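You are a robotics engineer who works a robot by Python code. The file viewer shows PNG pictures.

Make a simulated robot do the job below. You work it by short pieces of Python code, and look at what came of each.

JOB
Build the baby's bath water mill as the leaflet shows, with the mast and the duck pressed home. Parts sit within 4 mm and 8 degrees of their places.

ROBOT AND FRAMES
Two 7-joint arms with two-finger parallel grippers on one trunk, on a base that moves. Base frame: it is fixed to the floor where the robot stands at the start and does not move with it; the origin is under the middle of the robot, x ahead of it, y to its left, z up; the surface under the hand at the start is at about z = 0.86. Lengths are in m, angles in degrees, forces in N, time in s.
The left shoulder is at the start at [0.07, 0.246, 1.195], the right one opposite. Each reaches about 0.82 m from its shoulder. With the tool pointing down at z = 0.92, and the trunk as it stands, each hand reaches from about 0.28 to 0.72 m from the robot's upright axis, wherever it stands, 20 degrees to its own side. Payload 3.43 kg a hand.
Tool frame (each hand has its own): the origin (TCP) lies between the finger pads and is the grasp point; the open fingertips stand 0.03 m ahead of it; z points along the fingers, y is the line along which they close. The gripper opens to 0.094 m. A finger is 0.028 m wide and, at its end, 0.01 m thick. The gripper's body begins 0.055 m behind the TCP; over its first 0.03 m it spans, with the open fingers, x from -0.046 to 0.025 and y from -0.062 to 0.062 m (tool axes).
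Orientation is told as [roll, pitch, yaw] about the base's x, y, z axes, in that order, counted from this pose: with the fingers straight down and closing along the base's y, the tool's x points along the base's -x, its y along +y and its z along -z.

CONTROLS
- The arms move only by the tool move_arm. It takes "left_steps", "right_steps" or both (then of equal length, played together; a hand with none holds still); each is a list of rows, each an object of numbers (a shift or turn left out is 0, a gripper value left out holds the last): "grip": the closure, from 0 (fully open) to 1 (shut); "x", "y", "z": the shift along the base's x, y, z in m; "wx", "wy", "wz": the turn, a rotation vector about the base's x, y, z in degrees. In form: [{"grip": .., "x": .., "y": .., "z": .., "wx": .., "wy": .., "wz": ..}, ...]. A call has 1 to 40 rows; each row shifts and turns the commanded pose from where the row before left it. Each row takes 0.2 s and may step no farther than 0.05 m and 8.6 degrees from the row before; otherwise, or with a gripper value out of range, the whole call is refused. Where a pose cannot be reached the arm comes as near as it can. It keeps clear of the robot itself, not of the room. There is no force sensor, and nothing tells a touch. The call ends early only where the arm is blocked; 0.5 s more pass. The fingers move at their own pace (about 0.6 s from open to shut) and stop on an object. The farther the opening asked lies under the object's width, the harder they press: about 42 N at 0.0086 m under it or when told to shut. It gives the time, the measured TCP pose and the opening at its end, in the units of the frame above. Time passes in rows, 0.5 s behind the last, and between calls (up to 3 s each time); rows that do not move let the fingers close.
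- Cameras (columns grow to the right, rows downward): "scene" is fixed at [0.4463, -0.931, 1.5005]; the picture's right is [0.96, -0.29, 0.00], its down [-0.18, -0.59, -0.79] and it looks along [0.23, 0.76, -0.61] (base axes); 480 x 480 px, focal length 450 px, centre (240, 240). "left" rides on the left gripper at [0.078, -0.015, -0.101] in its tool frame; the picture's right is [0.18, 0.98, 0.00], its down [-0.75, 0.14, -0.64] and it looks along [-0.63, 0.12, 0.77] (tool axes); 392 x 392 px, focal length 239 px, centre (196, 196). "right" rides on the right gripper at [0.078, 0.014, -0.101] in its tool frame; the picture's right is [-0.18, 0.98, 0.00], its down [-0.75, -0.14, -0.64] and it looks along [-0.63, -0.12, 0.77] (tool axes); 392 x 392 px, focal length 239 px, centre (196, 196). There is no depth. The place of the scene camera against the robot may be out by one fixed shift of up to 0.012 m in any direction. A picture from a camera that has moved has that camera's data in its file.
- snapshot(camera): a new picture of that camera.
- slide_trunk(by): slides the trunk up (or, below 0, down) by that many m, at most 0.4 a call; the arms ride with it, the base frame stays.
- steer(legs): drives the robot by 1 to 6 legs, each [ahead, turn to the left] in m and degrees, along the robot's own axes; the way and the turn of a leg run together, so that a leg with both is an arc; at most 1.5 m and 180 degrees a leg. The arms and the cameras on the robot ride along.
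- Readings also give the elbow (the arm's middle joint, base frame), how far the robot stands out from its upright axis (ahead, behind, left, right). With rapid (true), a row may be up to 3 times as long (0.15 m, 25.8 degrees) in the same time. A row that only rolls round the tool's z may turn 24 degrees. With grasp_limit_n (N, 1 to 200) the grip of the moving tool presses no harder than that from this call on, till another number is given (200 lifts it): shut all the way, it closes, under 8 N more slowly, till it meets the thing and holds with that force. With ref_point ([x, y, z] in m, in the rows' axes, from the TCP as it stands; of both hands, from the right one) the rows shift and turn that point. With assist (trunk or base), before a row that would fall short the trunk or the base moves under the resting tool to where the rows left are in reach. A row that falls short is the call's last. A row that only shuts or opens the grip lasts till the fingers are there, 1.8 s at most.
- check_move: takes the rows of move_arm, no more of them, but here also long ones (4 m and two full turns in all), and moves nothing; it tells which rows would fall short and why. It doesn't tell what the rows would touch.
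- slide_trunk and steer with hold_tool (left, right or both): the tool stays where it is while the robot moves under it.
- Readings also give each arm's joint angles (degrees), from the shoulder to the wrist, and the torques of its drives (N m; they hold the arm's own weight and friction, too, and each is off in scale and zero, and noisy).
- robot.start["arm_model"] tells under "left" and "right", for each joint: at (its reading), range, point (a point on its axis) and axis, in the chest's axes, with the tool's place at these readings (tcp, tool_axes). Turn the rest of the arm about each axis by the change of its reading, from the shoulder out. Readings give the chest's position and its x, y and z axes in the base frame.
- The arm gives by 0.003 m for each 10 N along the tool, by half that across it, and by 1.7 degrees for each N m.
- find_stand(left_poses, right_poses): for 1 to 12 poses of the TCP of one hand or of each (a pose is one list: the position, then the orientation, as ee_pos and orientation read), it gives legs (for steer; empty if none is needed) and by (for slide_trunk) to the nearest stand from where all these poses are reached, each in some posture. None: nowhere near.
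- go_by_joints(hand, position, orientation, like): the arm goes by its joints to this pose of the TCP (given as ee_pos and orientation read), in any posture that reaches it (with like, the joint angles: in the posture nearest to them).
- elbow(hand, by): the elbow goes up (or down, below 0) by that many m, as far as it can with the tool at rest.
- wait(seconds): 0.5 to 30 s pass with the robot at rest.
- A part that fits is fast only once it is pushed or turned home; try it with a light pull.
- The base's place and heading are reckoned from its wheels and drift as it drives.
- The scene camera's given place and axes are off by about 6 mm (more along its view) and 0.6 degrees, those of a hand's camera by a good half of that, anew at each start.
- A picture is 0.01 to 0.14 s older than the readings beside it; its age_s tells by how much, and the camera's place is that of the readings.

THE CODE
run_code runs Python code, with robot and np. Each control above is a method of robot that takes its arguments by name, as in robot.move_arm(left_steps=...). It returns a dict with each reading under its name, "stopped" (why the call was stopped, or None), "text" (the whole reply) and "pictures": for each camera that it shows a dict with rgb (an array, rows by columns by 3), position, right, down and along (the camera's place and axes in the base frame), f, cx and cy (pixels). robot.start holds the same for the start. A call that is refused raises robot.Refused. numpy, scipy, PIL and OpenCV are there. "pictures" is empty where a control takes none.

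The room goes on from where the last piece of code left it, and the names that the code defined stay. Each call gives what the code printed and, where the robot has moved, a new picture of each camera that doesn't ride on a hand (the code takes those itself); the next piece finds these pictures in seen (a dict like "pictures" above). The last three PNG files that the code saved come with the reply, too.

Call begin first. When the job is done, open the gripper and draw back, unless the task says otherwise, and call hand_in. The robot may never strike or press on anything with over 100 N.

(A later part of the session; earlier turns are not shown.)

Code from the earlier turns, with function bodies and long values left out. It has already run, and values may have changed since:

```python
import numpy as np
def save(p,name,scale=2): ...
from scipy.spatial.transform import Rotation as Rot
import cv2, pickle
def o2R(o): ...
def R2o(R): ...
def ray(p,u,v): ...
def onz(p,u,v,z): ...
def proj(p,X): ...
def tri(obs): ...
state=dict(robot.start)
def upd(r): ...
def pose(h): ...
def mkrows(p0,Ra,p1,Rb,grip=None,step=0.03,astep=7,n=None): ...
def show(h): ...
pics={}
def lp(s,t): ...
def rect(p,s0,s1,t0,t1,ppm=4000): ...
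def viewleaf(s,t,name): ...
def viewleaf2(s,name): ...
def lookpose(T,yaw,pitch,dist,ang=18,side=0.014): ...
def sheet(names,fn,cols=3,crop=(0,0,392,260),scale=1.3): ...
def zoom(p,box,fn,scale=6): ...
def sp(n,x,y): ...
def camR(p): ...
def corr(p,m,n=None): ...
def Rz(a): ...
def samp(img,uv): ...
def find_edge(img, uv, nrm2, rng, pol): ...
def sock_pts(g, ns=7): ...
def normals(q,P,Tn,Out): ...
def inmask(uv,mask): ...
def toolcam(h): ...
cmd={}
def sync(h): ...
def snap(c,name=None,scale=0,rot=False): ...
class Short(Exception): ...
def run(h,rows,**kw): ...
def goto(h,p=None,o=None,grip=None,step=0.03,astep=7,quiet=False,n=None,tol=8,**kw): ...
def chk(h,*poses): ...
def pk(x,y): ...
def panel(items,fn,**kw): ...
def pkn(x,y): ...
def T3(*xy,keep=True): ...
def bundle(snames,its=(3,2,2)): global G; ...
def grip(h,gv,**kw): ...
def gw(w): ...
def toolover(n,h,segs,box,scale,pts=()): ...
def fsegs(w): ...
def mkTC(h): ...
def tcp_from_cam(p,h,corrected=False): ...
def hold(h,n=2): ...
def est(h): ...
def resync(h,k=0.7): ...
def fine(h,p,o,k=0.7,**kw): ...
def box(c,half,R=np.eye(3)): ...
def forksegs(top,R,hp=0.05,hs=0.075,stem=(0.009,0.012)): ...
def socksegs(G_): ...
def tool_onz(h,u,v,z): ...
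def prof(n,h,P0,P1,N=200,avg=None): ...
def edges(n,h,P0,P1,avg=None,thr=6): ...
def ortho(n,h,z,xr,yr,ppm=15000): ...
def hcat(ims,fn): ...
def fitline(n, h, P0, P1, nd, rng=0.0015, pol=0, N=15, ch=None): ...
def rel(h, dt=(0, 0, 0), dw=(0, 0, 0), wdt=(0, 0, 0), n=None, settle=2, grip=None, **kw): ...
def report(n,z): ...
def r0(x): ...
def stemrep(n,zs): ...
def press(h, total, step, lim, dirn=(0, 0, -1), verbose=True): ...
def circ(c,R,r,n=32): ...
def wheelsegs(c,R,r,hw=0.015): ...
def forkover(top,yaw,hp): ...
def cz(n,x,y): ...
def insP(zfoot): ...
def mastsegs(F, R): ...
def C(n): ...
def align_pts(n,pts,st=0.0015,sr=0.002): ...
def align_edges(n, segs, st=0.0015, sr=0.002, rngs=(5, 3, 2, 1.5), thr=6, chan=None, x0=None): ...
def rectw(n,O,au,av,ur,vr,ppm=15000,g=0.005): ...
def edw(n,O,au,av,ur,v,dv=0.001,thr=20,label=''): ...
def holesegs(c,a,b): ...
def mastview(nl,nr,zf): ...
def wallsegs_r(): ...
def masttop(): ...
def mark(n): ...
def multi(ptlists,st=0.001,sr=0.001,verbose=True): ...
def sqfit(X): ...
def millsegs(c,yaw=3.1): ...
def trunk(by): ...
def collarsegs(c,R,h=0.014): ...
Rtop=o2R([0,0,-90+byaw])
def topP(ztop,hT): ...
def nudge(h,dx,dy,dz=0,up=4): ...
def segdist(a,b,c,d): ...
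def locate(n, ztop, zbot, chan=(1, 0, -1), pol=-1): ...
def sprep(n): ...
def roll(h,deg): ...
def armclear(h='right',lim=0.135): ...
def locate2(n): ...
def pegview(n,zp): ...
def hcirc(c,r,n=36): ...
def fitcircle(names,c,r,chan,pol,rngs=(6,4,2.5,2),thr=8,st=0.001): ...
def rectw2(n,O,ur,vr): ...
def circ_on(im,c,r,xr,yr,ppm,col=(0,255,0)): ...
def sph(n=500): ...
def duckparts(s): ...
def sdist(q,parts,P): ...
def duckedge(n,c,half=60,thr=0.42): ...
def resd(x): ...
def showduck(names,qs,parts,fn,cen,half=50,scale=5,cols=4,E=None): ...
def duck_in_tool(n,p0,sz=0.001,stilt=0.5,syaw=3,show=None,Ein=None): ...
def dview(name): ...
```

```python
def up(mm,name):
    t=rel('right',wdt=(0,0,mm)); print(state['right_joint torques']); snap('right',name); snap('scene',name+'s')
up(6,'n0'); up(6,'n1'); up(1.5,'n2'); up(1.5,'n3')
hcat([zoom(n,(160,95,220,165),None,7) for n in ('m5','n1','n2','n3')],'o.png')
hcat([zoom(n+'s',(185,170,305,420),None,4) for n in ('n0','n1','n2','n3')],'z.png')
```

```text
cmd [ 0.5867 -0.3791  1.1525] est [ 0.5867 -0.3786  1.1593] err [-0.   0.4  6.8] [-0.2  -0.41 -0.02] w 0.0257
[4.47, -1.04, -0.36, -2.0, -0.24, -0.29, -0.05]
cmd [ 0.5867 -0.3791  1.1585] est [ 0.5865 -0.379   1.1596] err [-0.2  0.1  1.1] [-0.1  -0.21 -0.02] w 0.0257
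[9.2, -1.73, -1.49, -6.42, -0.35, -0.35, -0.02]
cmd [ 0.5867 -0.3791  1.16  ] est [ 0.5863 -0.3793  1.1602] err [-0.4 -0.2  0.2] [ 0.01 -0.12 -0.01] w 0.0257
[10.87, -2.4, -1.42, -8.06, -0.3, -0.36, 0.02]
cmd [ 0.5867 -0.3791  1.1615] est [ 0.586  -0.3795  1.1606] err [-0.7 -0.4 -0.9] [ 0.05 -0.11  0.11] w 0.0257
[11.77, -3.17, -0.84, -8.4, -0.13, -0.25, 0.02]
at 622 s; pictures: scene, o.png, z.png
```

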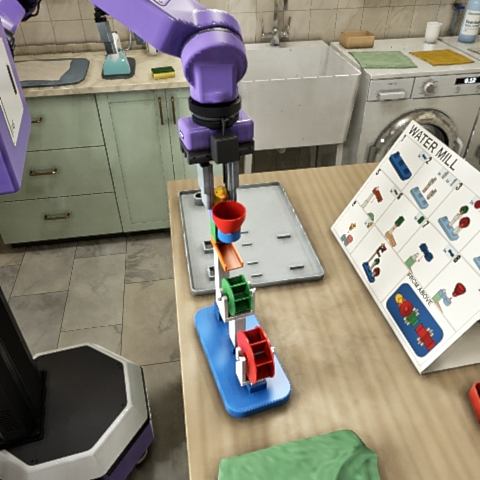

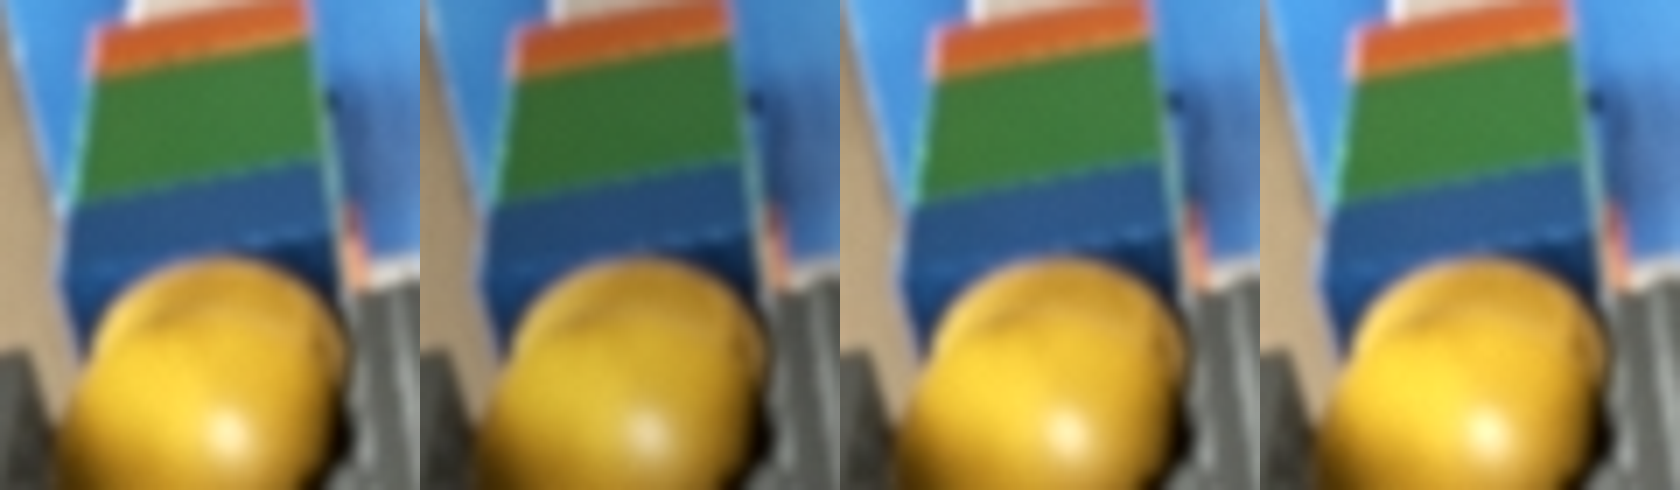

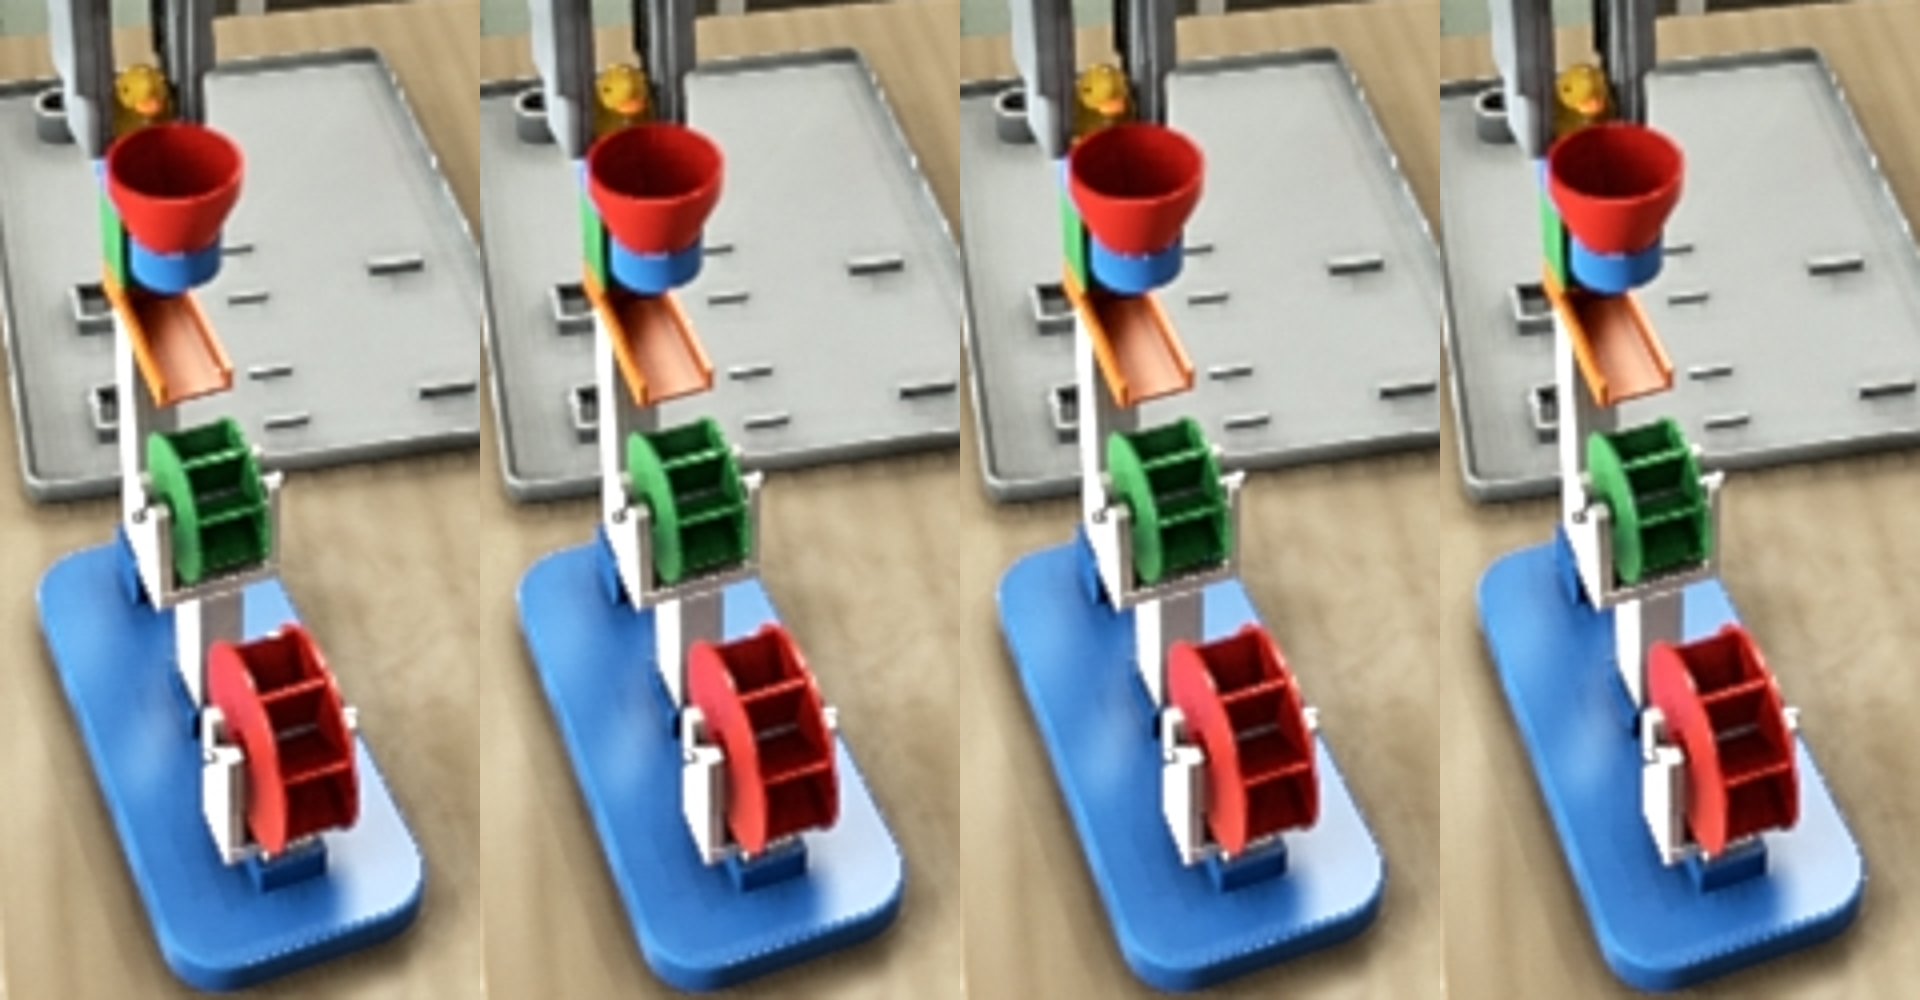

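```python
up(2,'n4')
def shift(a,b,box):
    A=pics[a]['rgb'][box[1]:box[3],box[0]:box[2]].astype(np.float32).mean(2); B=pics[b]['rgb'][box[1]:box[3],box[0]:box[2]].astype(np.float32).mean(2)
    W=np.eye(2,3,dtype=np.float32); cc,W=cv2.findTransformECC(A,B,W,cv2.MOTION_TRANSLATION,(3,100,1e-5),None,3); return W[:,2].round(2).tolist()
for n in ('n1','n2','n3','n4'):
    print(n,'scene: duck',shift('n0s',n+'s',(214,184,229,200)),'funnel',shift('n0s',n+'s',(214,203,247,244)),'chute',shift('n0s',n+'s',(212,246,244,272)),'green',shift('n0s',n+'s',(215,274,258,322)),'plate rear',shift('n0s',n+'s',(190,300,215,340)),'plate front',shift('n0s',n+'s',(220,390,295,420)),'| hand: stack',shift('n0',n,(168,92,210,128)))
hcat([zoom(n,(160,95,220,165),None,7) for n in ('n0','n4')],'o.png')
hcat([zoom(n+'s',(185,170,305,420),None,4) for n in ('n0','n4')],'z.png')
```

```text
cmd [ 0.5867 -0.3791  1.1635] est [ 0.5869 -0.3795  1.1609] err [ 0.1 -0.4 -2.6] [ 0.24 -0.11 -0.02] w 0.0257
[13.46, -3.88, -0.35, -8.95, 0.05, -0.35, -0.01]
n1 scene: duck [0.15000000596046448, 0.11999999731779099] funnel [0.15000000596046448, 0.05999999865889549] chute [0.07000000029802322, 0.029999999329447746] green [-0.0, 0.009999999776482582] plate rear [-0.009999999776482582, -0.019999999552965164] plate front [-0.009999999776482582, -0.019999999552965164] | hand: stack [0.1599999964237213, 0.05000000074505806]
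n2 scene: duck [0.6000000238418579, 0.23999999463558197] funnel [0.30000001192092896, 0.07000000029802322] chute [0.17000000178813934, -0.029999999329447746] green [0.05000000074505806, 0.05999999865889549] plate rear [0.09000000357627869, -0.07000000029802322] plate front [0.009999999776482582, 0.009999999776482582] | hand: stack [0.17000000178813934, 0.05000000074505806]
n3 scene: duck [0.28999999165534973, 0.07000000029802322] funnel [0.1899999976158142, -0.0] chute [0.019999999552965164, -0.05000000074505806] green [-0.0, 0.07999999821186066] plate rear [0.10000000149011612, -0.14000000059604645] plate front [-0.019999999552965164, 0.009999999776482582] | hand: stack [0.18000000715255737, -0.029999999329447746]
n4 scene: duck [1.0800000429153442, -0.3499999940395355] funnel [0.6700000166893005, -0.3700000047683716] chute [0.27000001072883606, -0.5099999904632568] green [0.15000000596046448, -0.3199999928474426] plate rear [0.17000000178813934, -0.550000011920929] plate front [-0.12999999523162842, -0.5799999833106995] | hand: stack [0.15000000596046448, -0.05999999865889549]
at 622 s; pictures: scene, o.png, z.png
```

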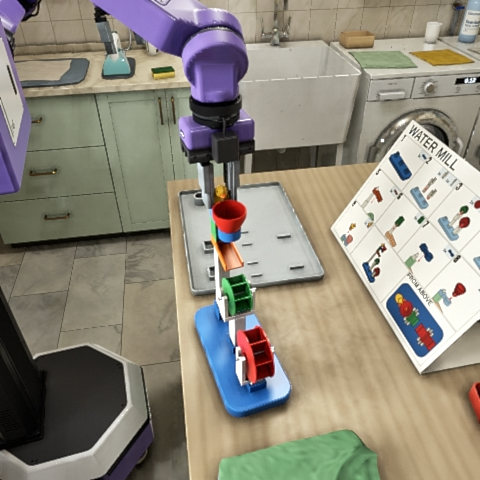

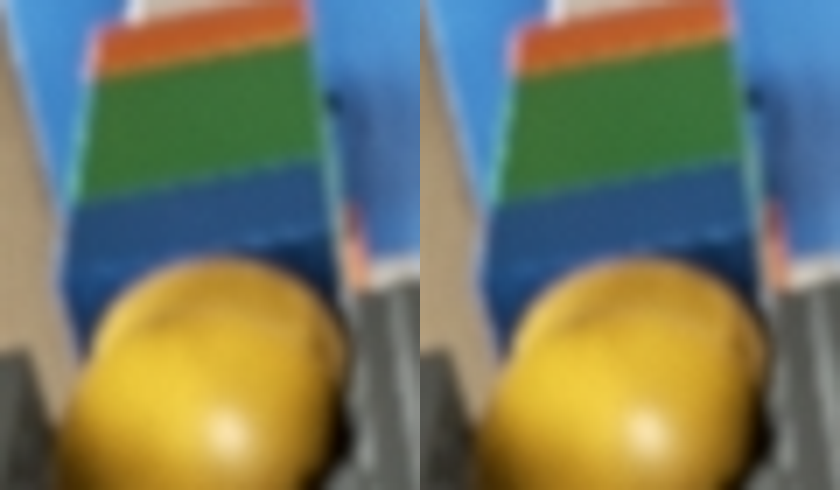

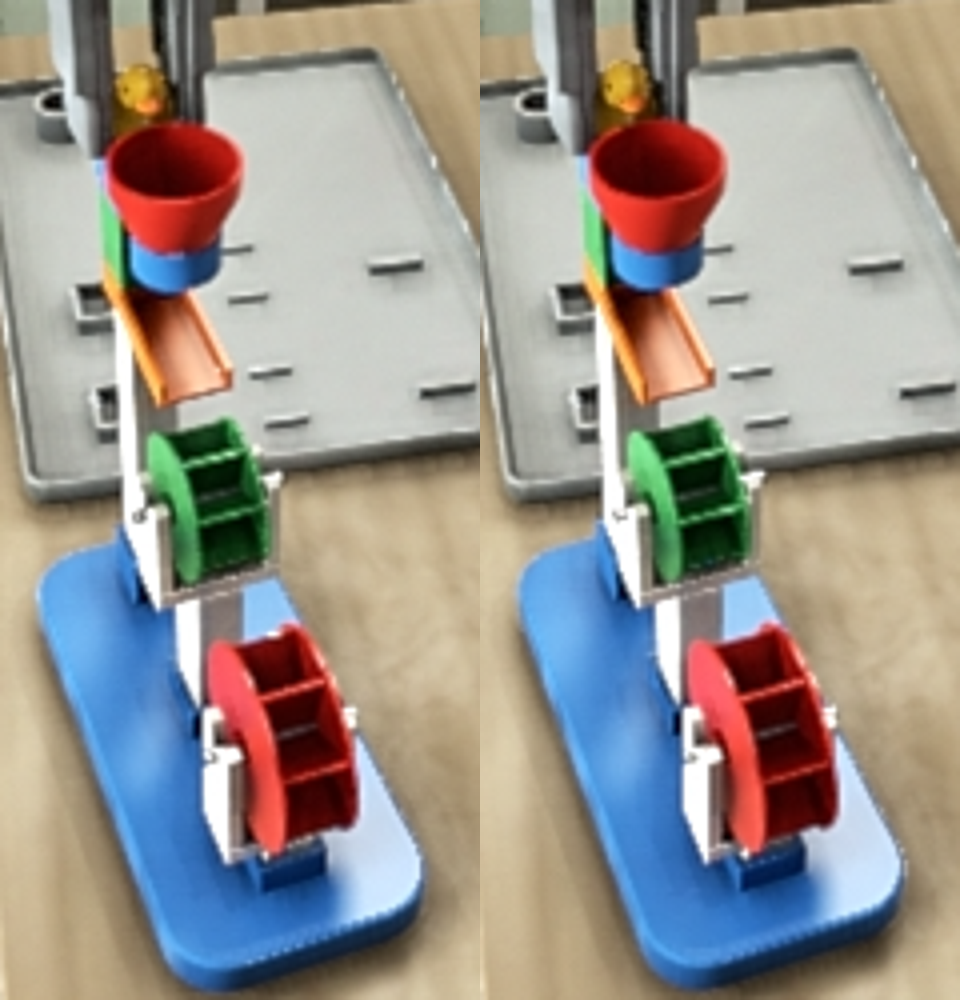

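```python
rel('right',wdt=(0,0,-4)); rel('right',wdt=(0,0,-5)); print(state['right_joint torques']); rel('right',wdt=(0,0,4.5)); print(state['right_joint torques'])
grip('right',gw(0.05)); hold('right')
snap('right','e0')
goto('right',cmd['right'][0]+[0,0,0.07],step=0.012); hold('right')
snap('right','e1',2); snap('scene','S'); zoom('S',(180,160,310,425),'z.png',4.5)
```

```text
cmd [ 0.5867 -0.3791  1.1595] est [ 0.587  -0.3784  1.1592] err [ 0.3  0.7 -0.3] [-0.01 -0.17 -0.02] w 0.0257
cmd [ 0.5867 -0.3791  1.1545] est [ 0.5863 -0.3771  1.1596] err [-0.4  2.   5.1] [-0.12 -0.23  0.03] w 0.0257
[7.17, -1.61, -1.28, -4.14, -0.4, -0.24, -0.04]
cmd [ 0.5867 -0.3791  1.159 ] est [ 0.5876 -0.3778  1.1603] err [0.8 1.3 1.3] [-0.01 -0.17 -0.08] w 0.0257
[10.51, -2.07, -2.0, -7.27, -0.59, -0.25, -0.07]
width 0.0495
right cmd [ 0.5867 -0.3791  1.229 ] [  0.    0.  -86.7] err [0.7 0.7 0.2] [ 0.  -0.2 -0.1] w 0.0495 q [169.4, -0.7, -21.9, 103.6, 27.5, -78.8, 85.5]
at 629 s; pictures: scene, e1.png, z.png
```

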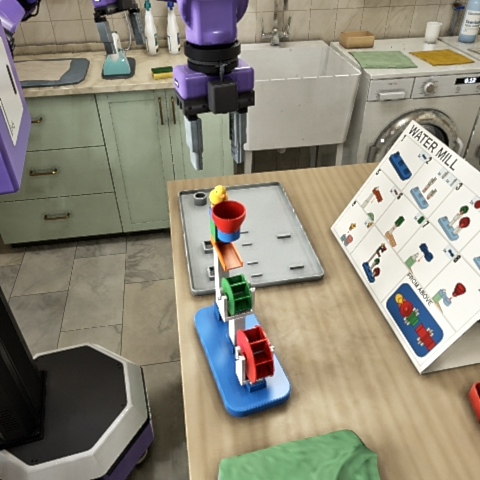

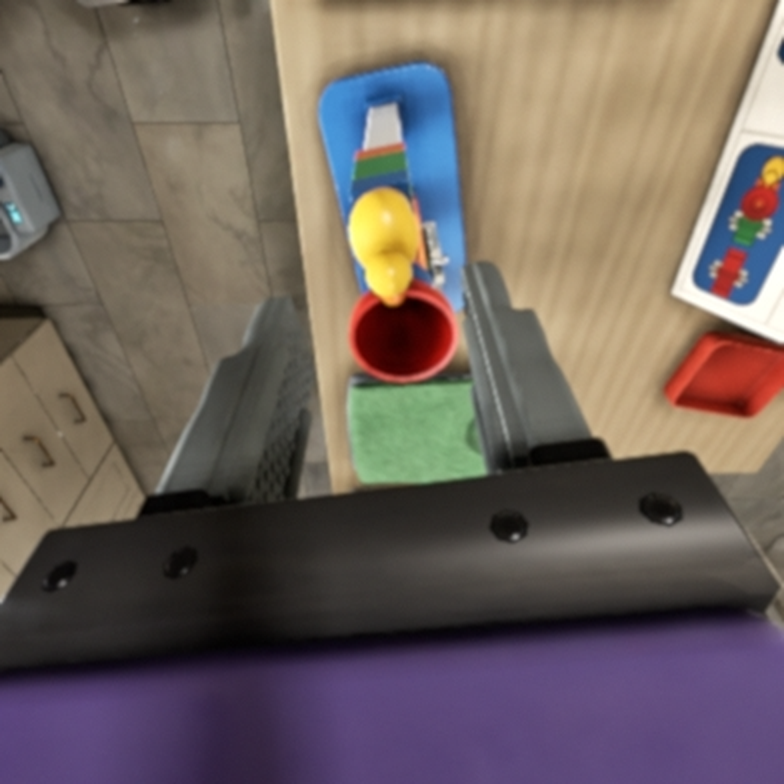

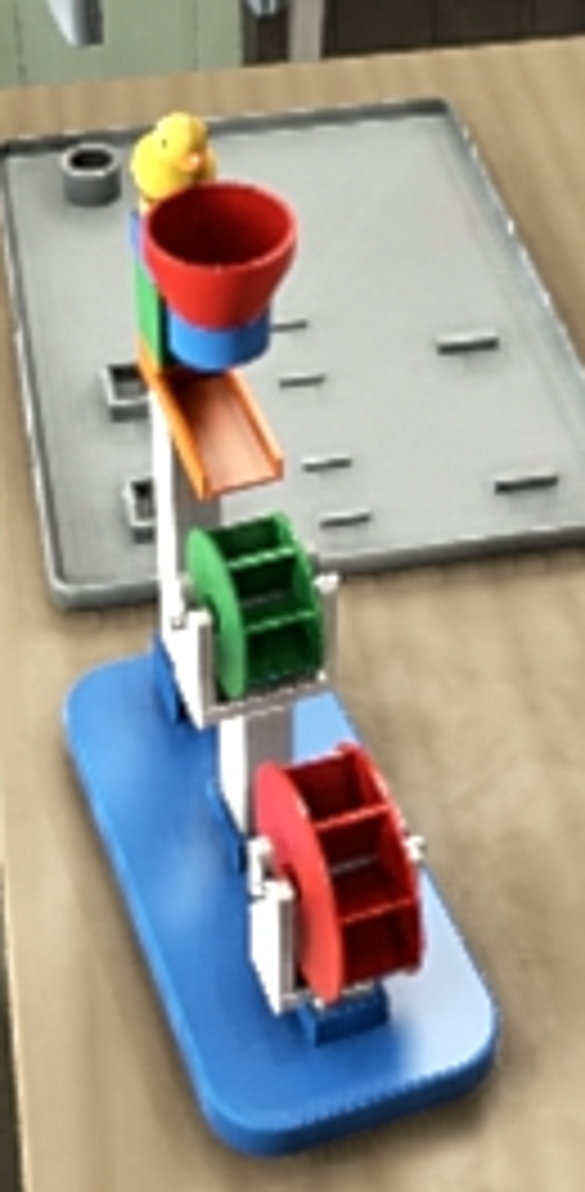

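```python
goto('right',(0.5885,-0.42,1.26),Rtop,step=0.02,grip=0.0); hold('right'); snap('right','e2'); t,R=est('right')
xr=(-0.04,0.07);yr=(-0.035,0.035)
hcat([ortho('e2','right',t[2]-1.138,xr,yr,8000),ortho('e2','right',t[2]-1.151,xr,yr,8000),ortho('e2','right',t[2]-1.115,xr,yr,8000)],'o.png')
for o,p in (([-35,0,-86.7],(0.70,-0.46,1.20)),([35,0,-86.7],(0.70,-0.46,1.20))):
    print(o,o2R(o)[:,2])
Rv=Rot.from_rotvec([0,40,0],degrees=True).as_matrix()@Rtop; print(Rv[:,2])
chk('right',((0.70,-0.44,1.27),Rtop),((0.72,-0.50,1.18),Rv))
```

```text
right cmd [ 0.5885 -0.42    1.26  ] [  0.    0.  -86.7] err [0.3 0.4 1.2] [ 0.1 -0.1  0.1] w 0.0939 q [167.8, 1.2, -27.4, 95.8, 30.1, -86.6, 83.3]
[-35, 0, -86.7] [-0.5726 -0.033  -0.8192]
[35, 0, -86.7] [ 0.5726  0.033  -0.8192]
[-0.6428  0.     -0.766 ]
4 right hand would fall short: row 4 (row 4: joint 6 at its end (1 is at the shoulder); short by 0.053 m and 19.0 degrees; no clear posture reaches the last pose from here; it does with the base 0.2 m ahead and 0.0 to the left; with assist the robot looks for a place from which the rows are in reach)
at 630 s; pictures: scene, o.png
```

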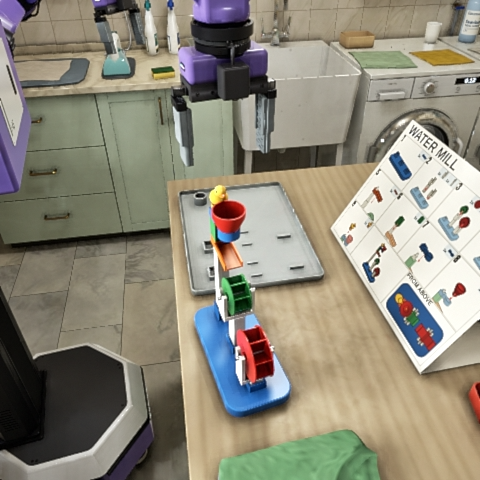

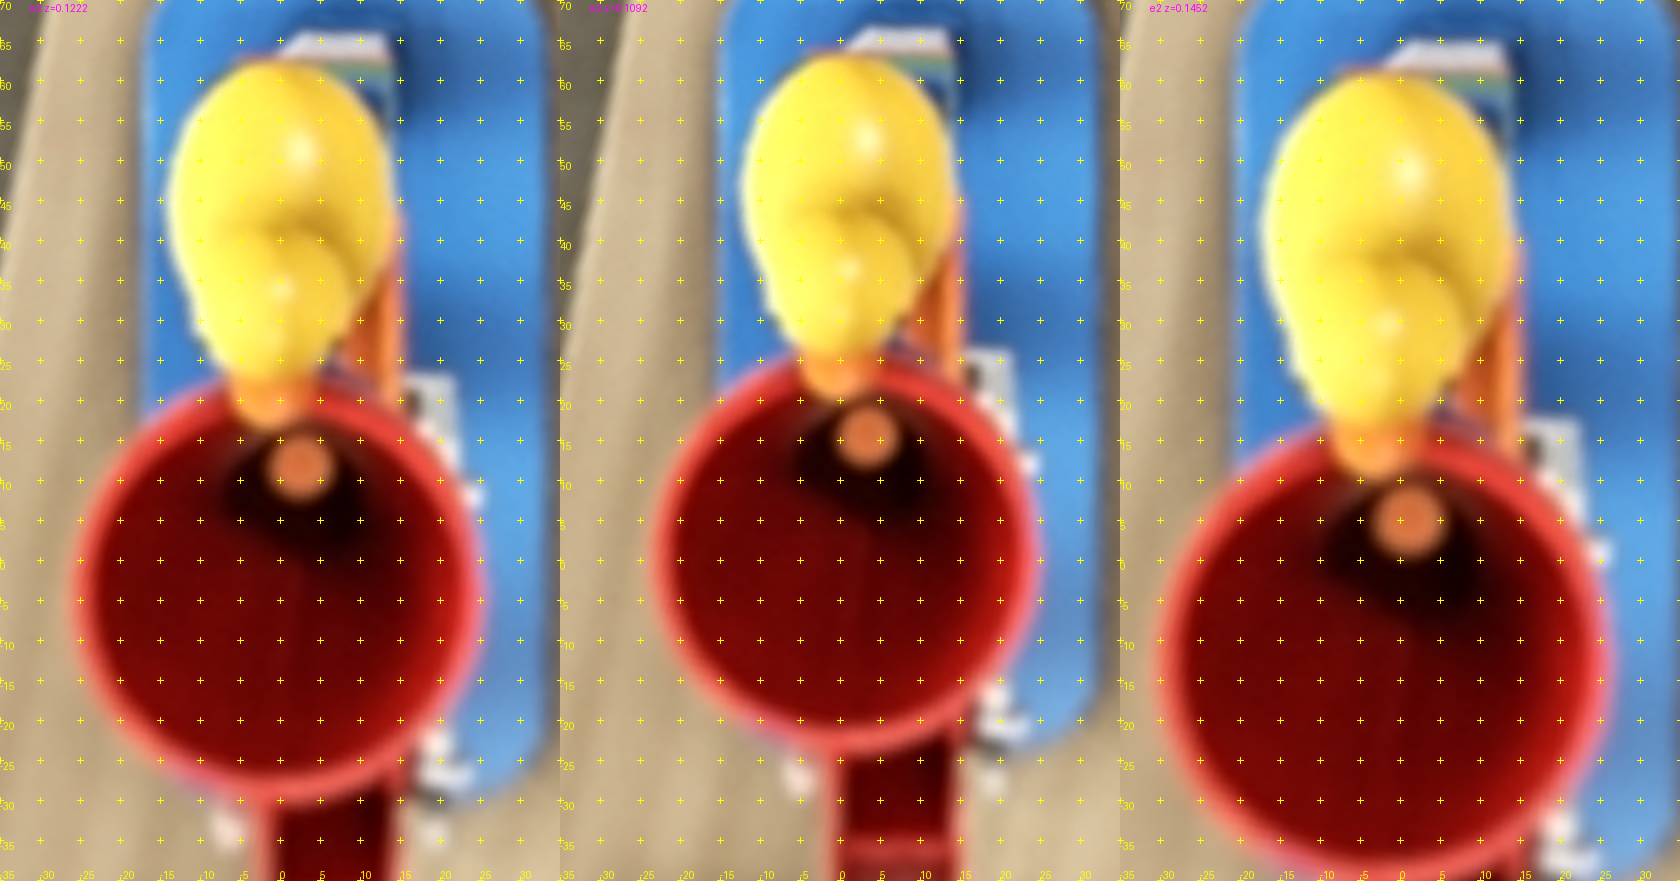

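```python
goto('right',(0.69,-0.47,1.26),Rtop,step=0.025); armclear()
goto('right',(0.71,-0.49,1.17),Rtop,step=0.02); armclear(); hold('right'); snap('right','e3')
goto('right',(0.71,-0.47,1.26),Rtop,step=0.025)
goto('right',(0.66,-0.27,1.25),Rtop,step=0.025); armclear()
goto('right',(0.64,-0.24,1.15),[0,-15,-86.7],step=0.02); armclear(); hold('right'); snap('right','e4')
hcat([zoom('e3',(0,0,260,260),None,3.6).rotate(180),zoom('e4',(90,30,290,290),None,3.6).rotate(180)],'o.png')
```

```text
right cmd [ 0.69 -0.47  1.26] [  0.    0.  -86.7] err [-1.3  0.2 -1.2] [ 0.2  0.  -0.1] w 0.0939 q [146.0, 11.7, -24.5, 61.8, 35.2, -99.5, 89.9]
elbow [ 0.3915 -0.3164  1.46  ] to mast: upper 0.345 fore 0.285 q [146.0, 11.7, -24.5, 61.8, 35.2, -99.5, 89.9]
right cmd [ 0.71 -0.49  1.17] [  0.    0.  -86.7] err [ 0.7  0.9 -0.4] [ 0.1 -0.1 -0.1] w 0.0939 q [136.7, 14.7, -23.9, 61.9, 32.1, -87.1, 82.9]
elbow [ 0.4197 -0.3316  1.427 ] to mast: upper 0.308 fore 0.221 q [136.7, 14.7, -23.9, 61.9, 32.1, -87.1, 82.9]
right cmd [ 0.71 -0.47  1.26] [  0.    0.  -86.7] err [1.4 1.5 1.8] [ 0.1 -0.2 -0.1] w 0.0939 q [141.3, 13.3, -22.5, 53.7, 36.8, -103.7, 93.2]
right cmd [ 0.66 -0.27  1.25] [  0.    0.  -86.7] err [-0.1  1.7  0.3] [-0.2 -0.2  0.1] w 0.0939 q [160.3, -9.5, -12.2, 88.8, 39.1, -87.7, 100.0]
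elbow [ 0.3362 -0.2059  1.5045] to mast: upper 0.397 fore 0.301 q [160.3, -9.5, -12.2, 88.8, 39.1, -87.7, 100.0]
right cmd [ 0.64 -0.24  1.15] [  0.  -15.  -86.7] err [ 0.   1.4 -0.8] [-0.1 -0.1  0.1] w 0.0939 q [158.3, -12.8, 0.5, 102.4, 13.6, -65.3, 111.9]
elbow [ 0.3449 -0.181   1.4946] to mast: upper 0.396 fore 0.255 q [158.3, -12.8, 0.5, 102.4, 13.6, -65.3, 111.9]
at 640 s; pictures: scene, o.png
```

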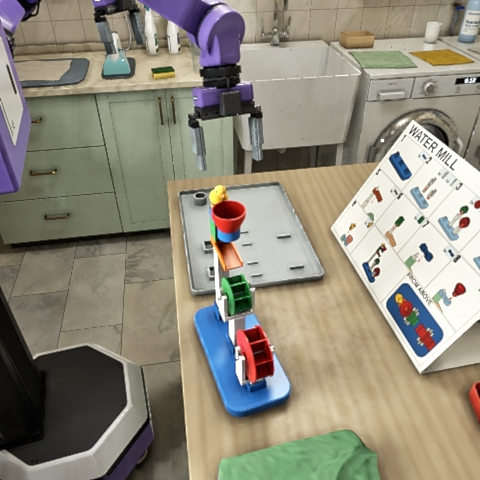

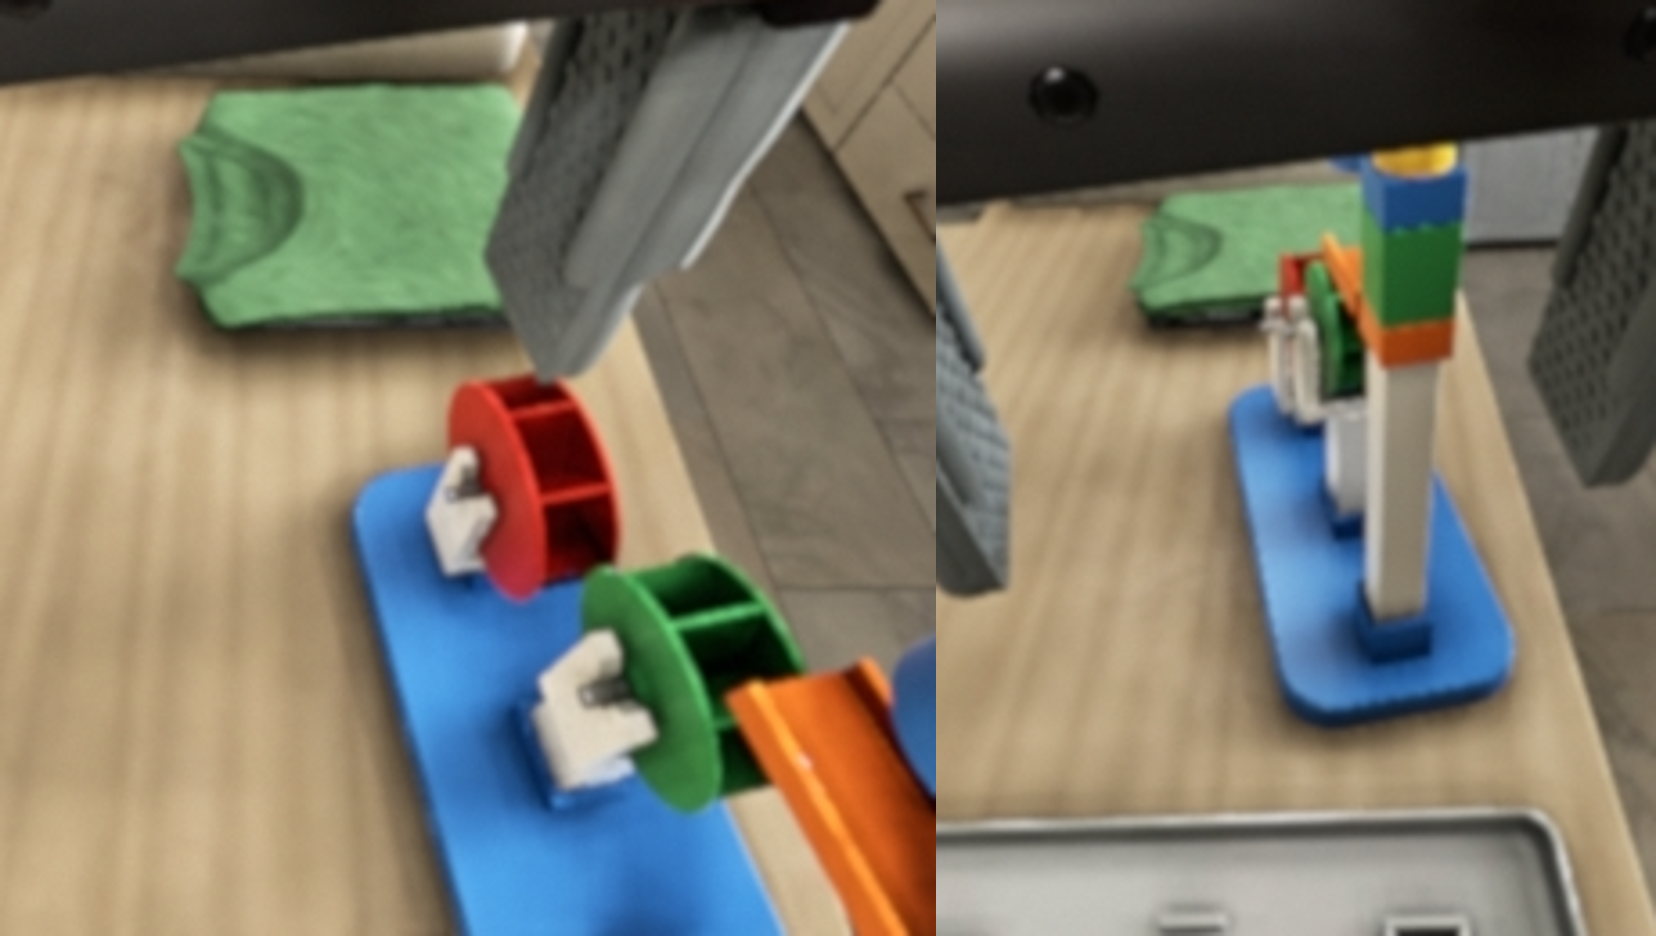

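```python
goto('right',(0.64,-0.12,1.25),[0,0,-60],step=0.025); armclear()
upd(robot.wait(seconds=2)); print(state['right_width'],state['left_width'])
snap('scene','Sf',2)
```

```text
right cmd [ 0.64 -0.12  1.25] [  0.   0. -60.] err [-0.7  2.   1.1] [-0.2 -0.2  0.1] w 0.0939 q [162.1, -2.3, 18.5, 89.4, 21.1, -86.4, 104.5]
elbow [ 0.3279 -0.2264  1.5122] to mast: upper 0.398 fore 0.372 q [162.1, -2.3, 18.5, 89.4, 21.1, -86.4, 104.5]
0.0939 0.094
at 644 s; pictures: scene, Sf.png
```

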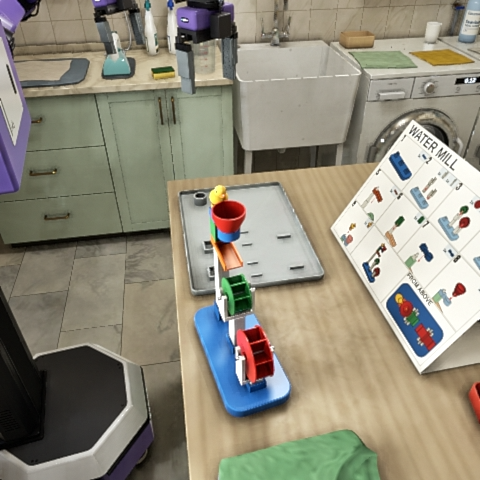

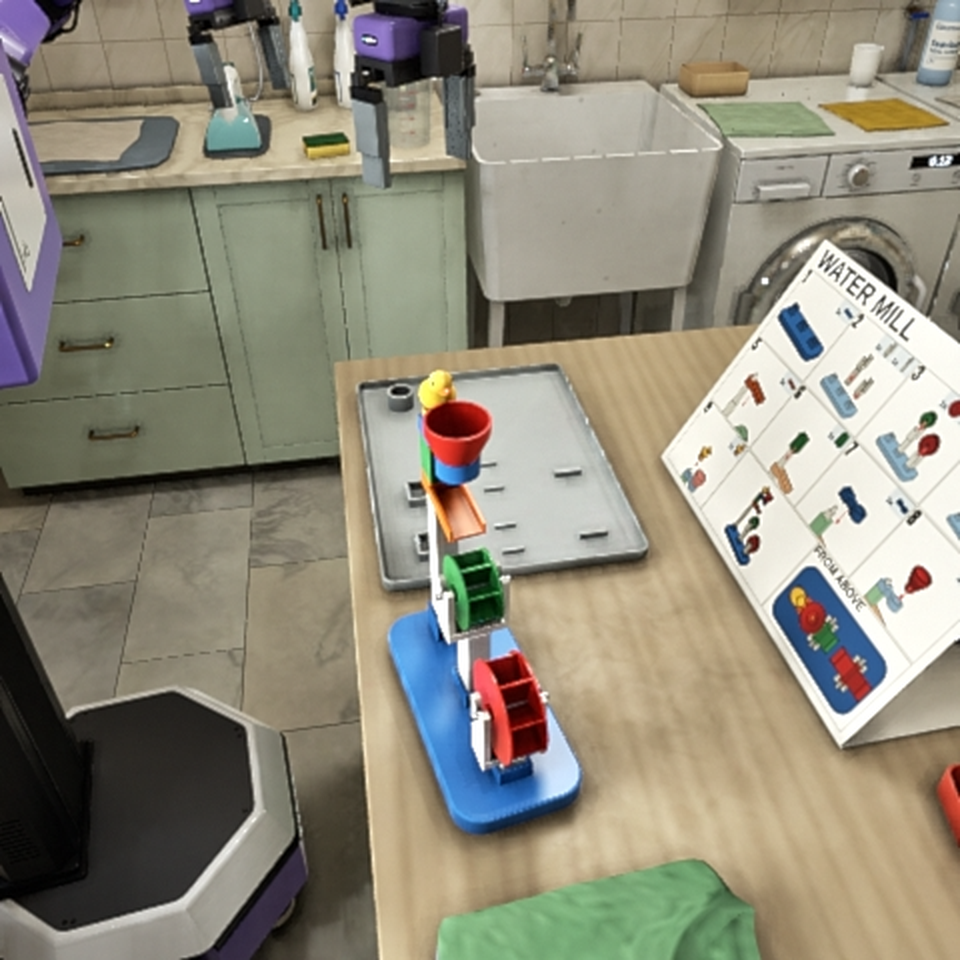

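Request:
hand_in()

```text
Handed in.
```

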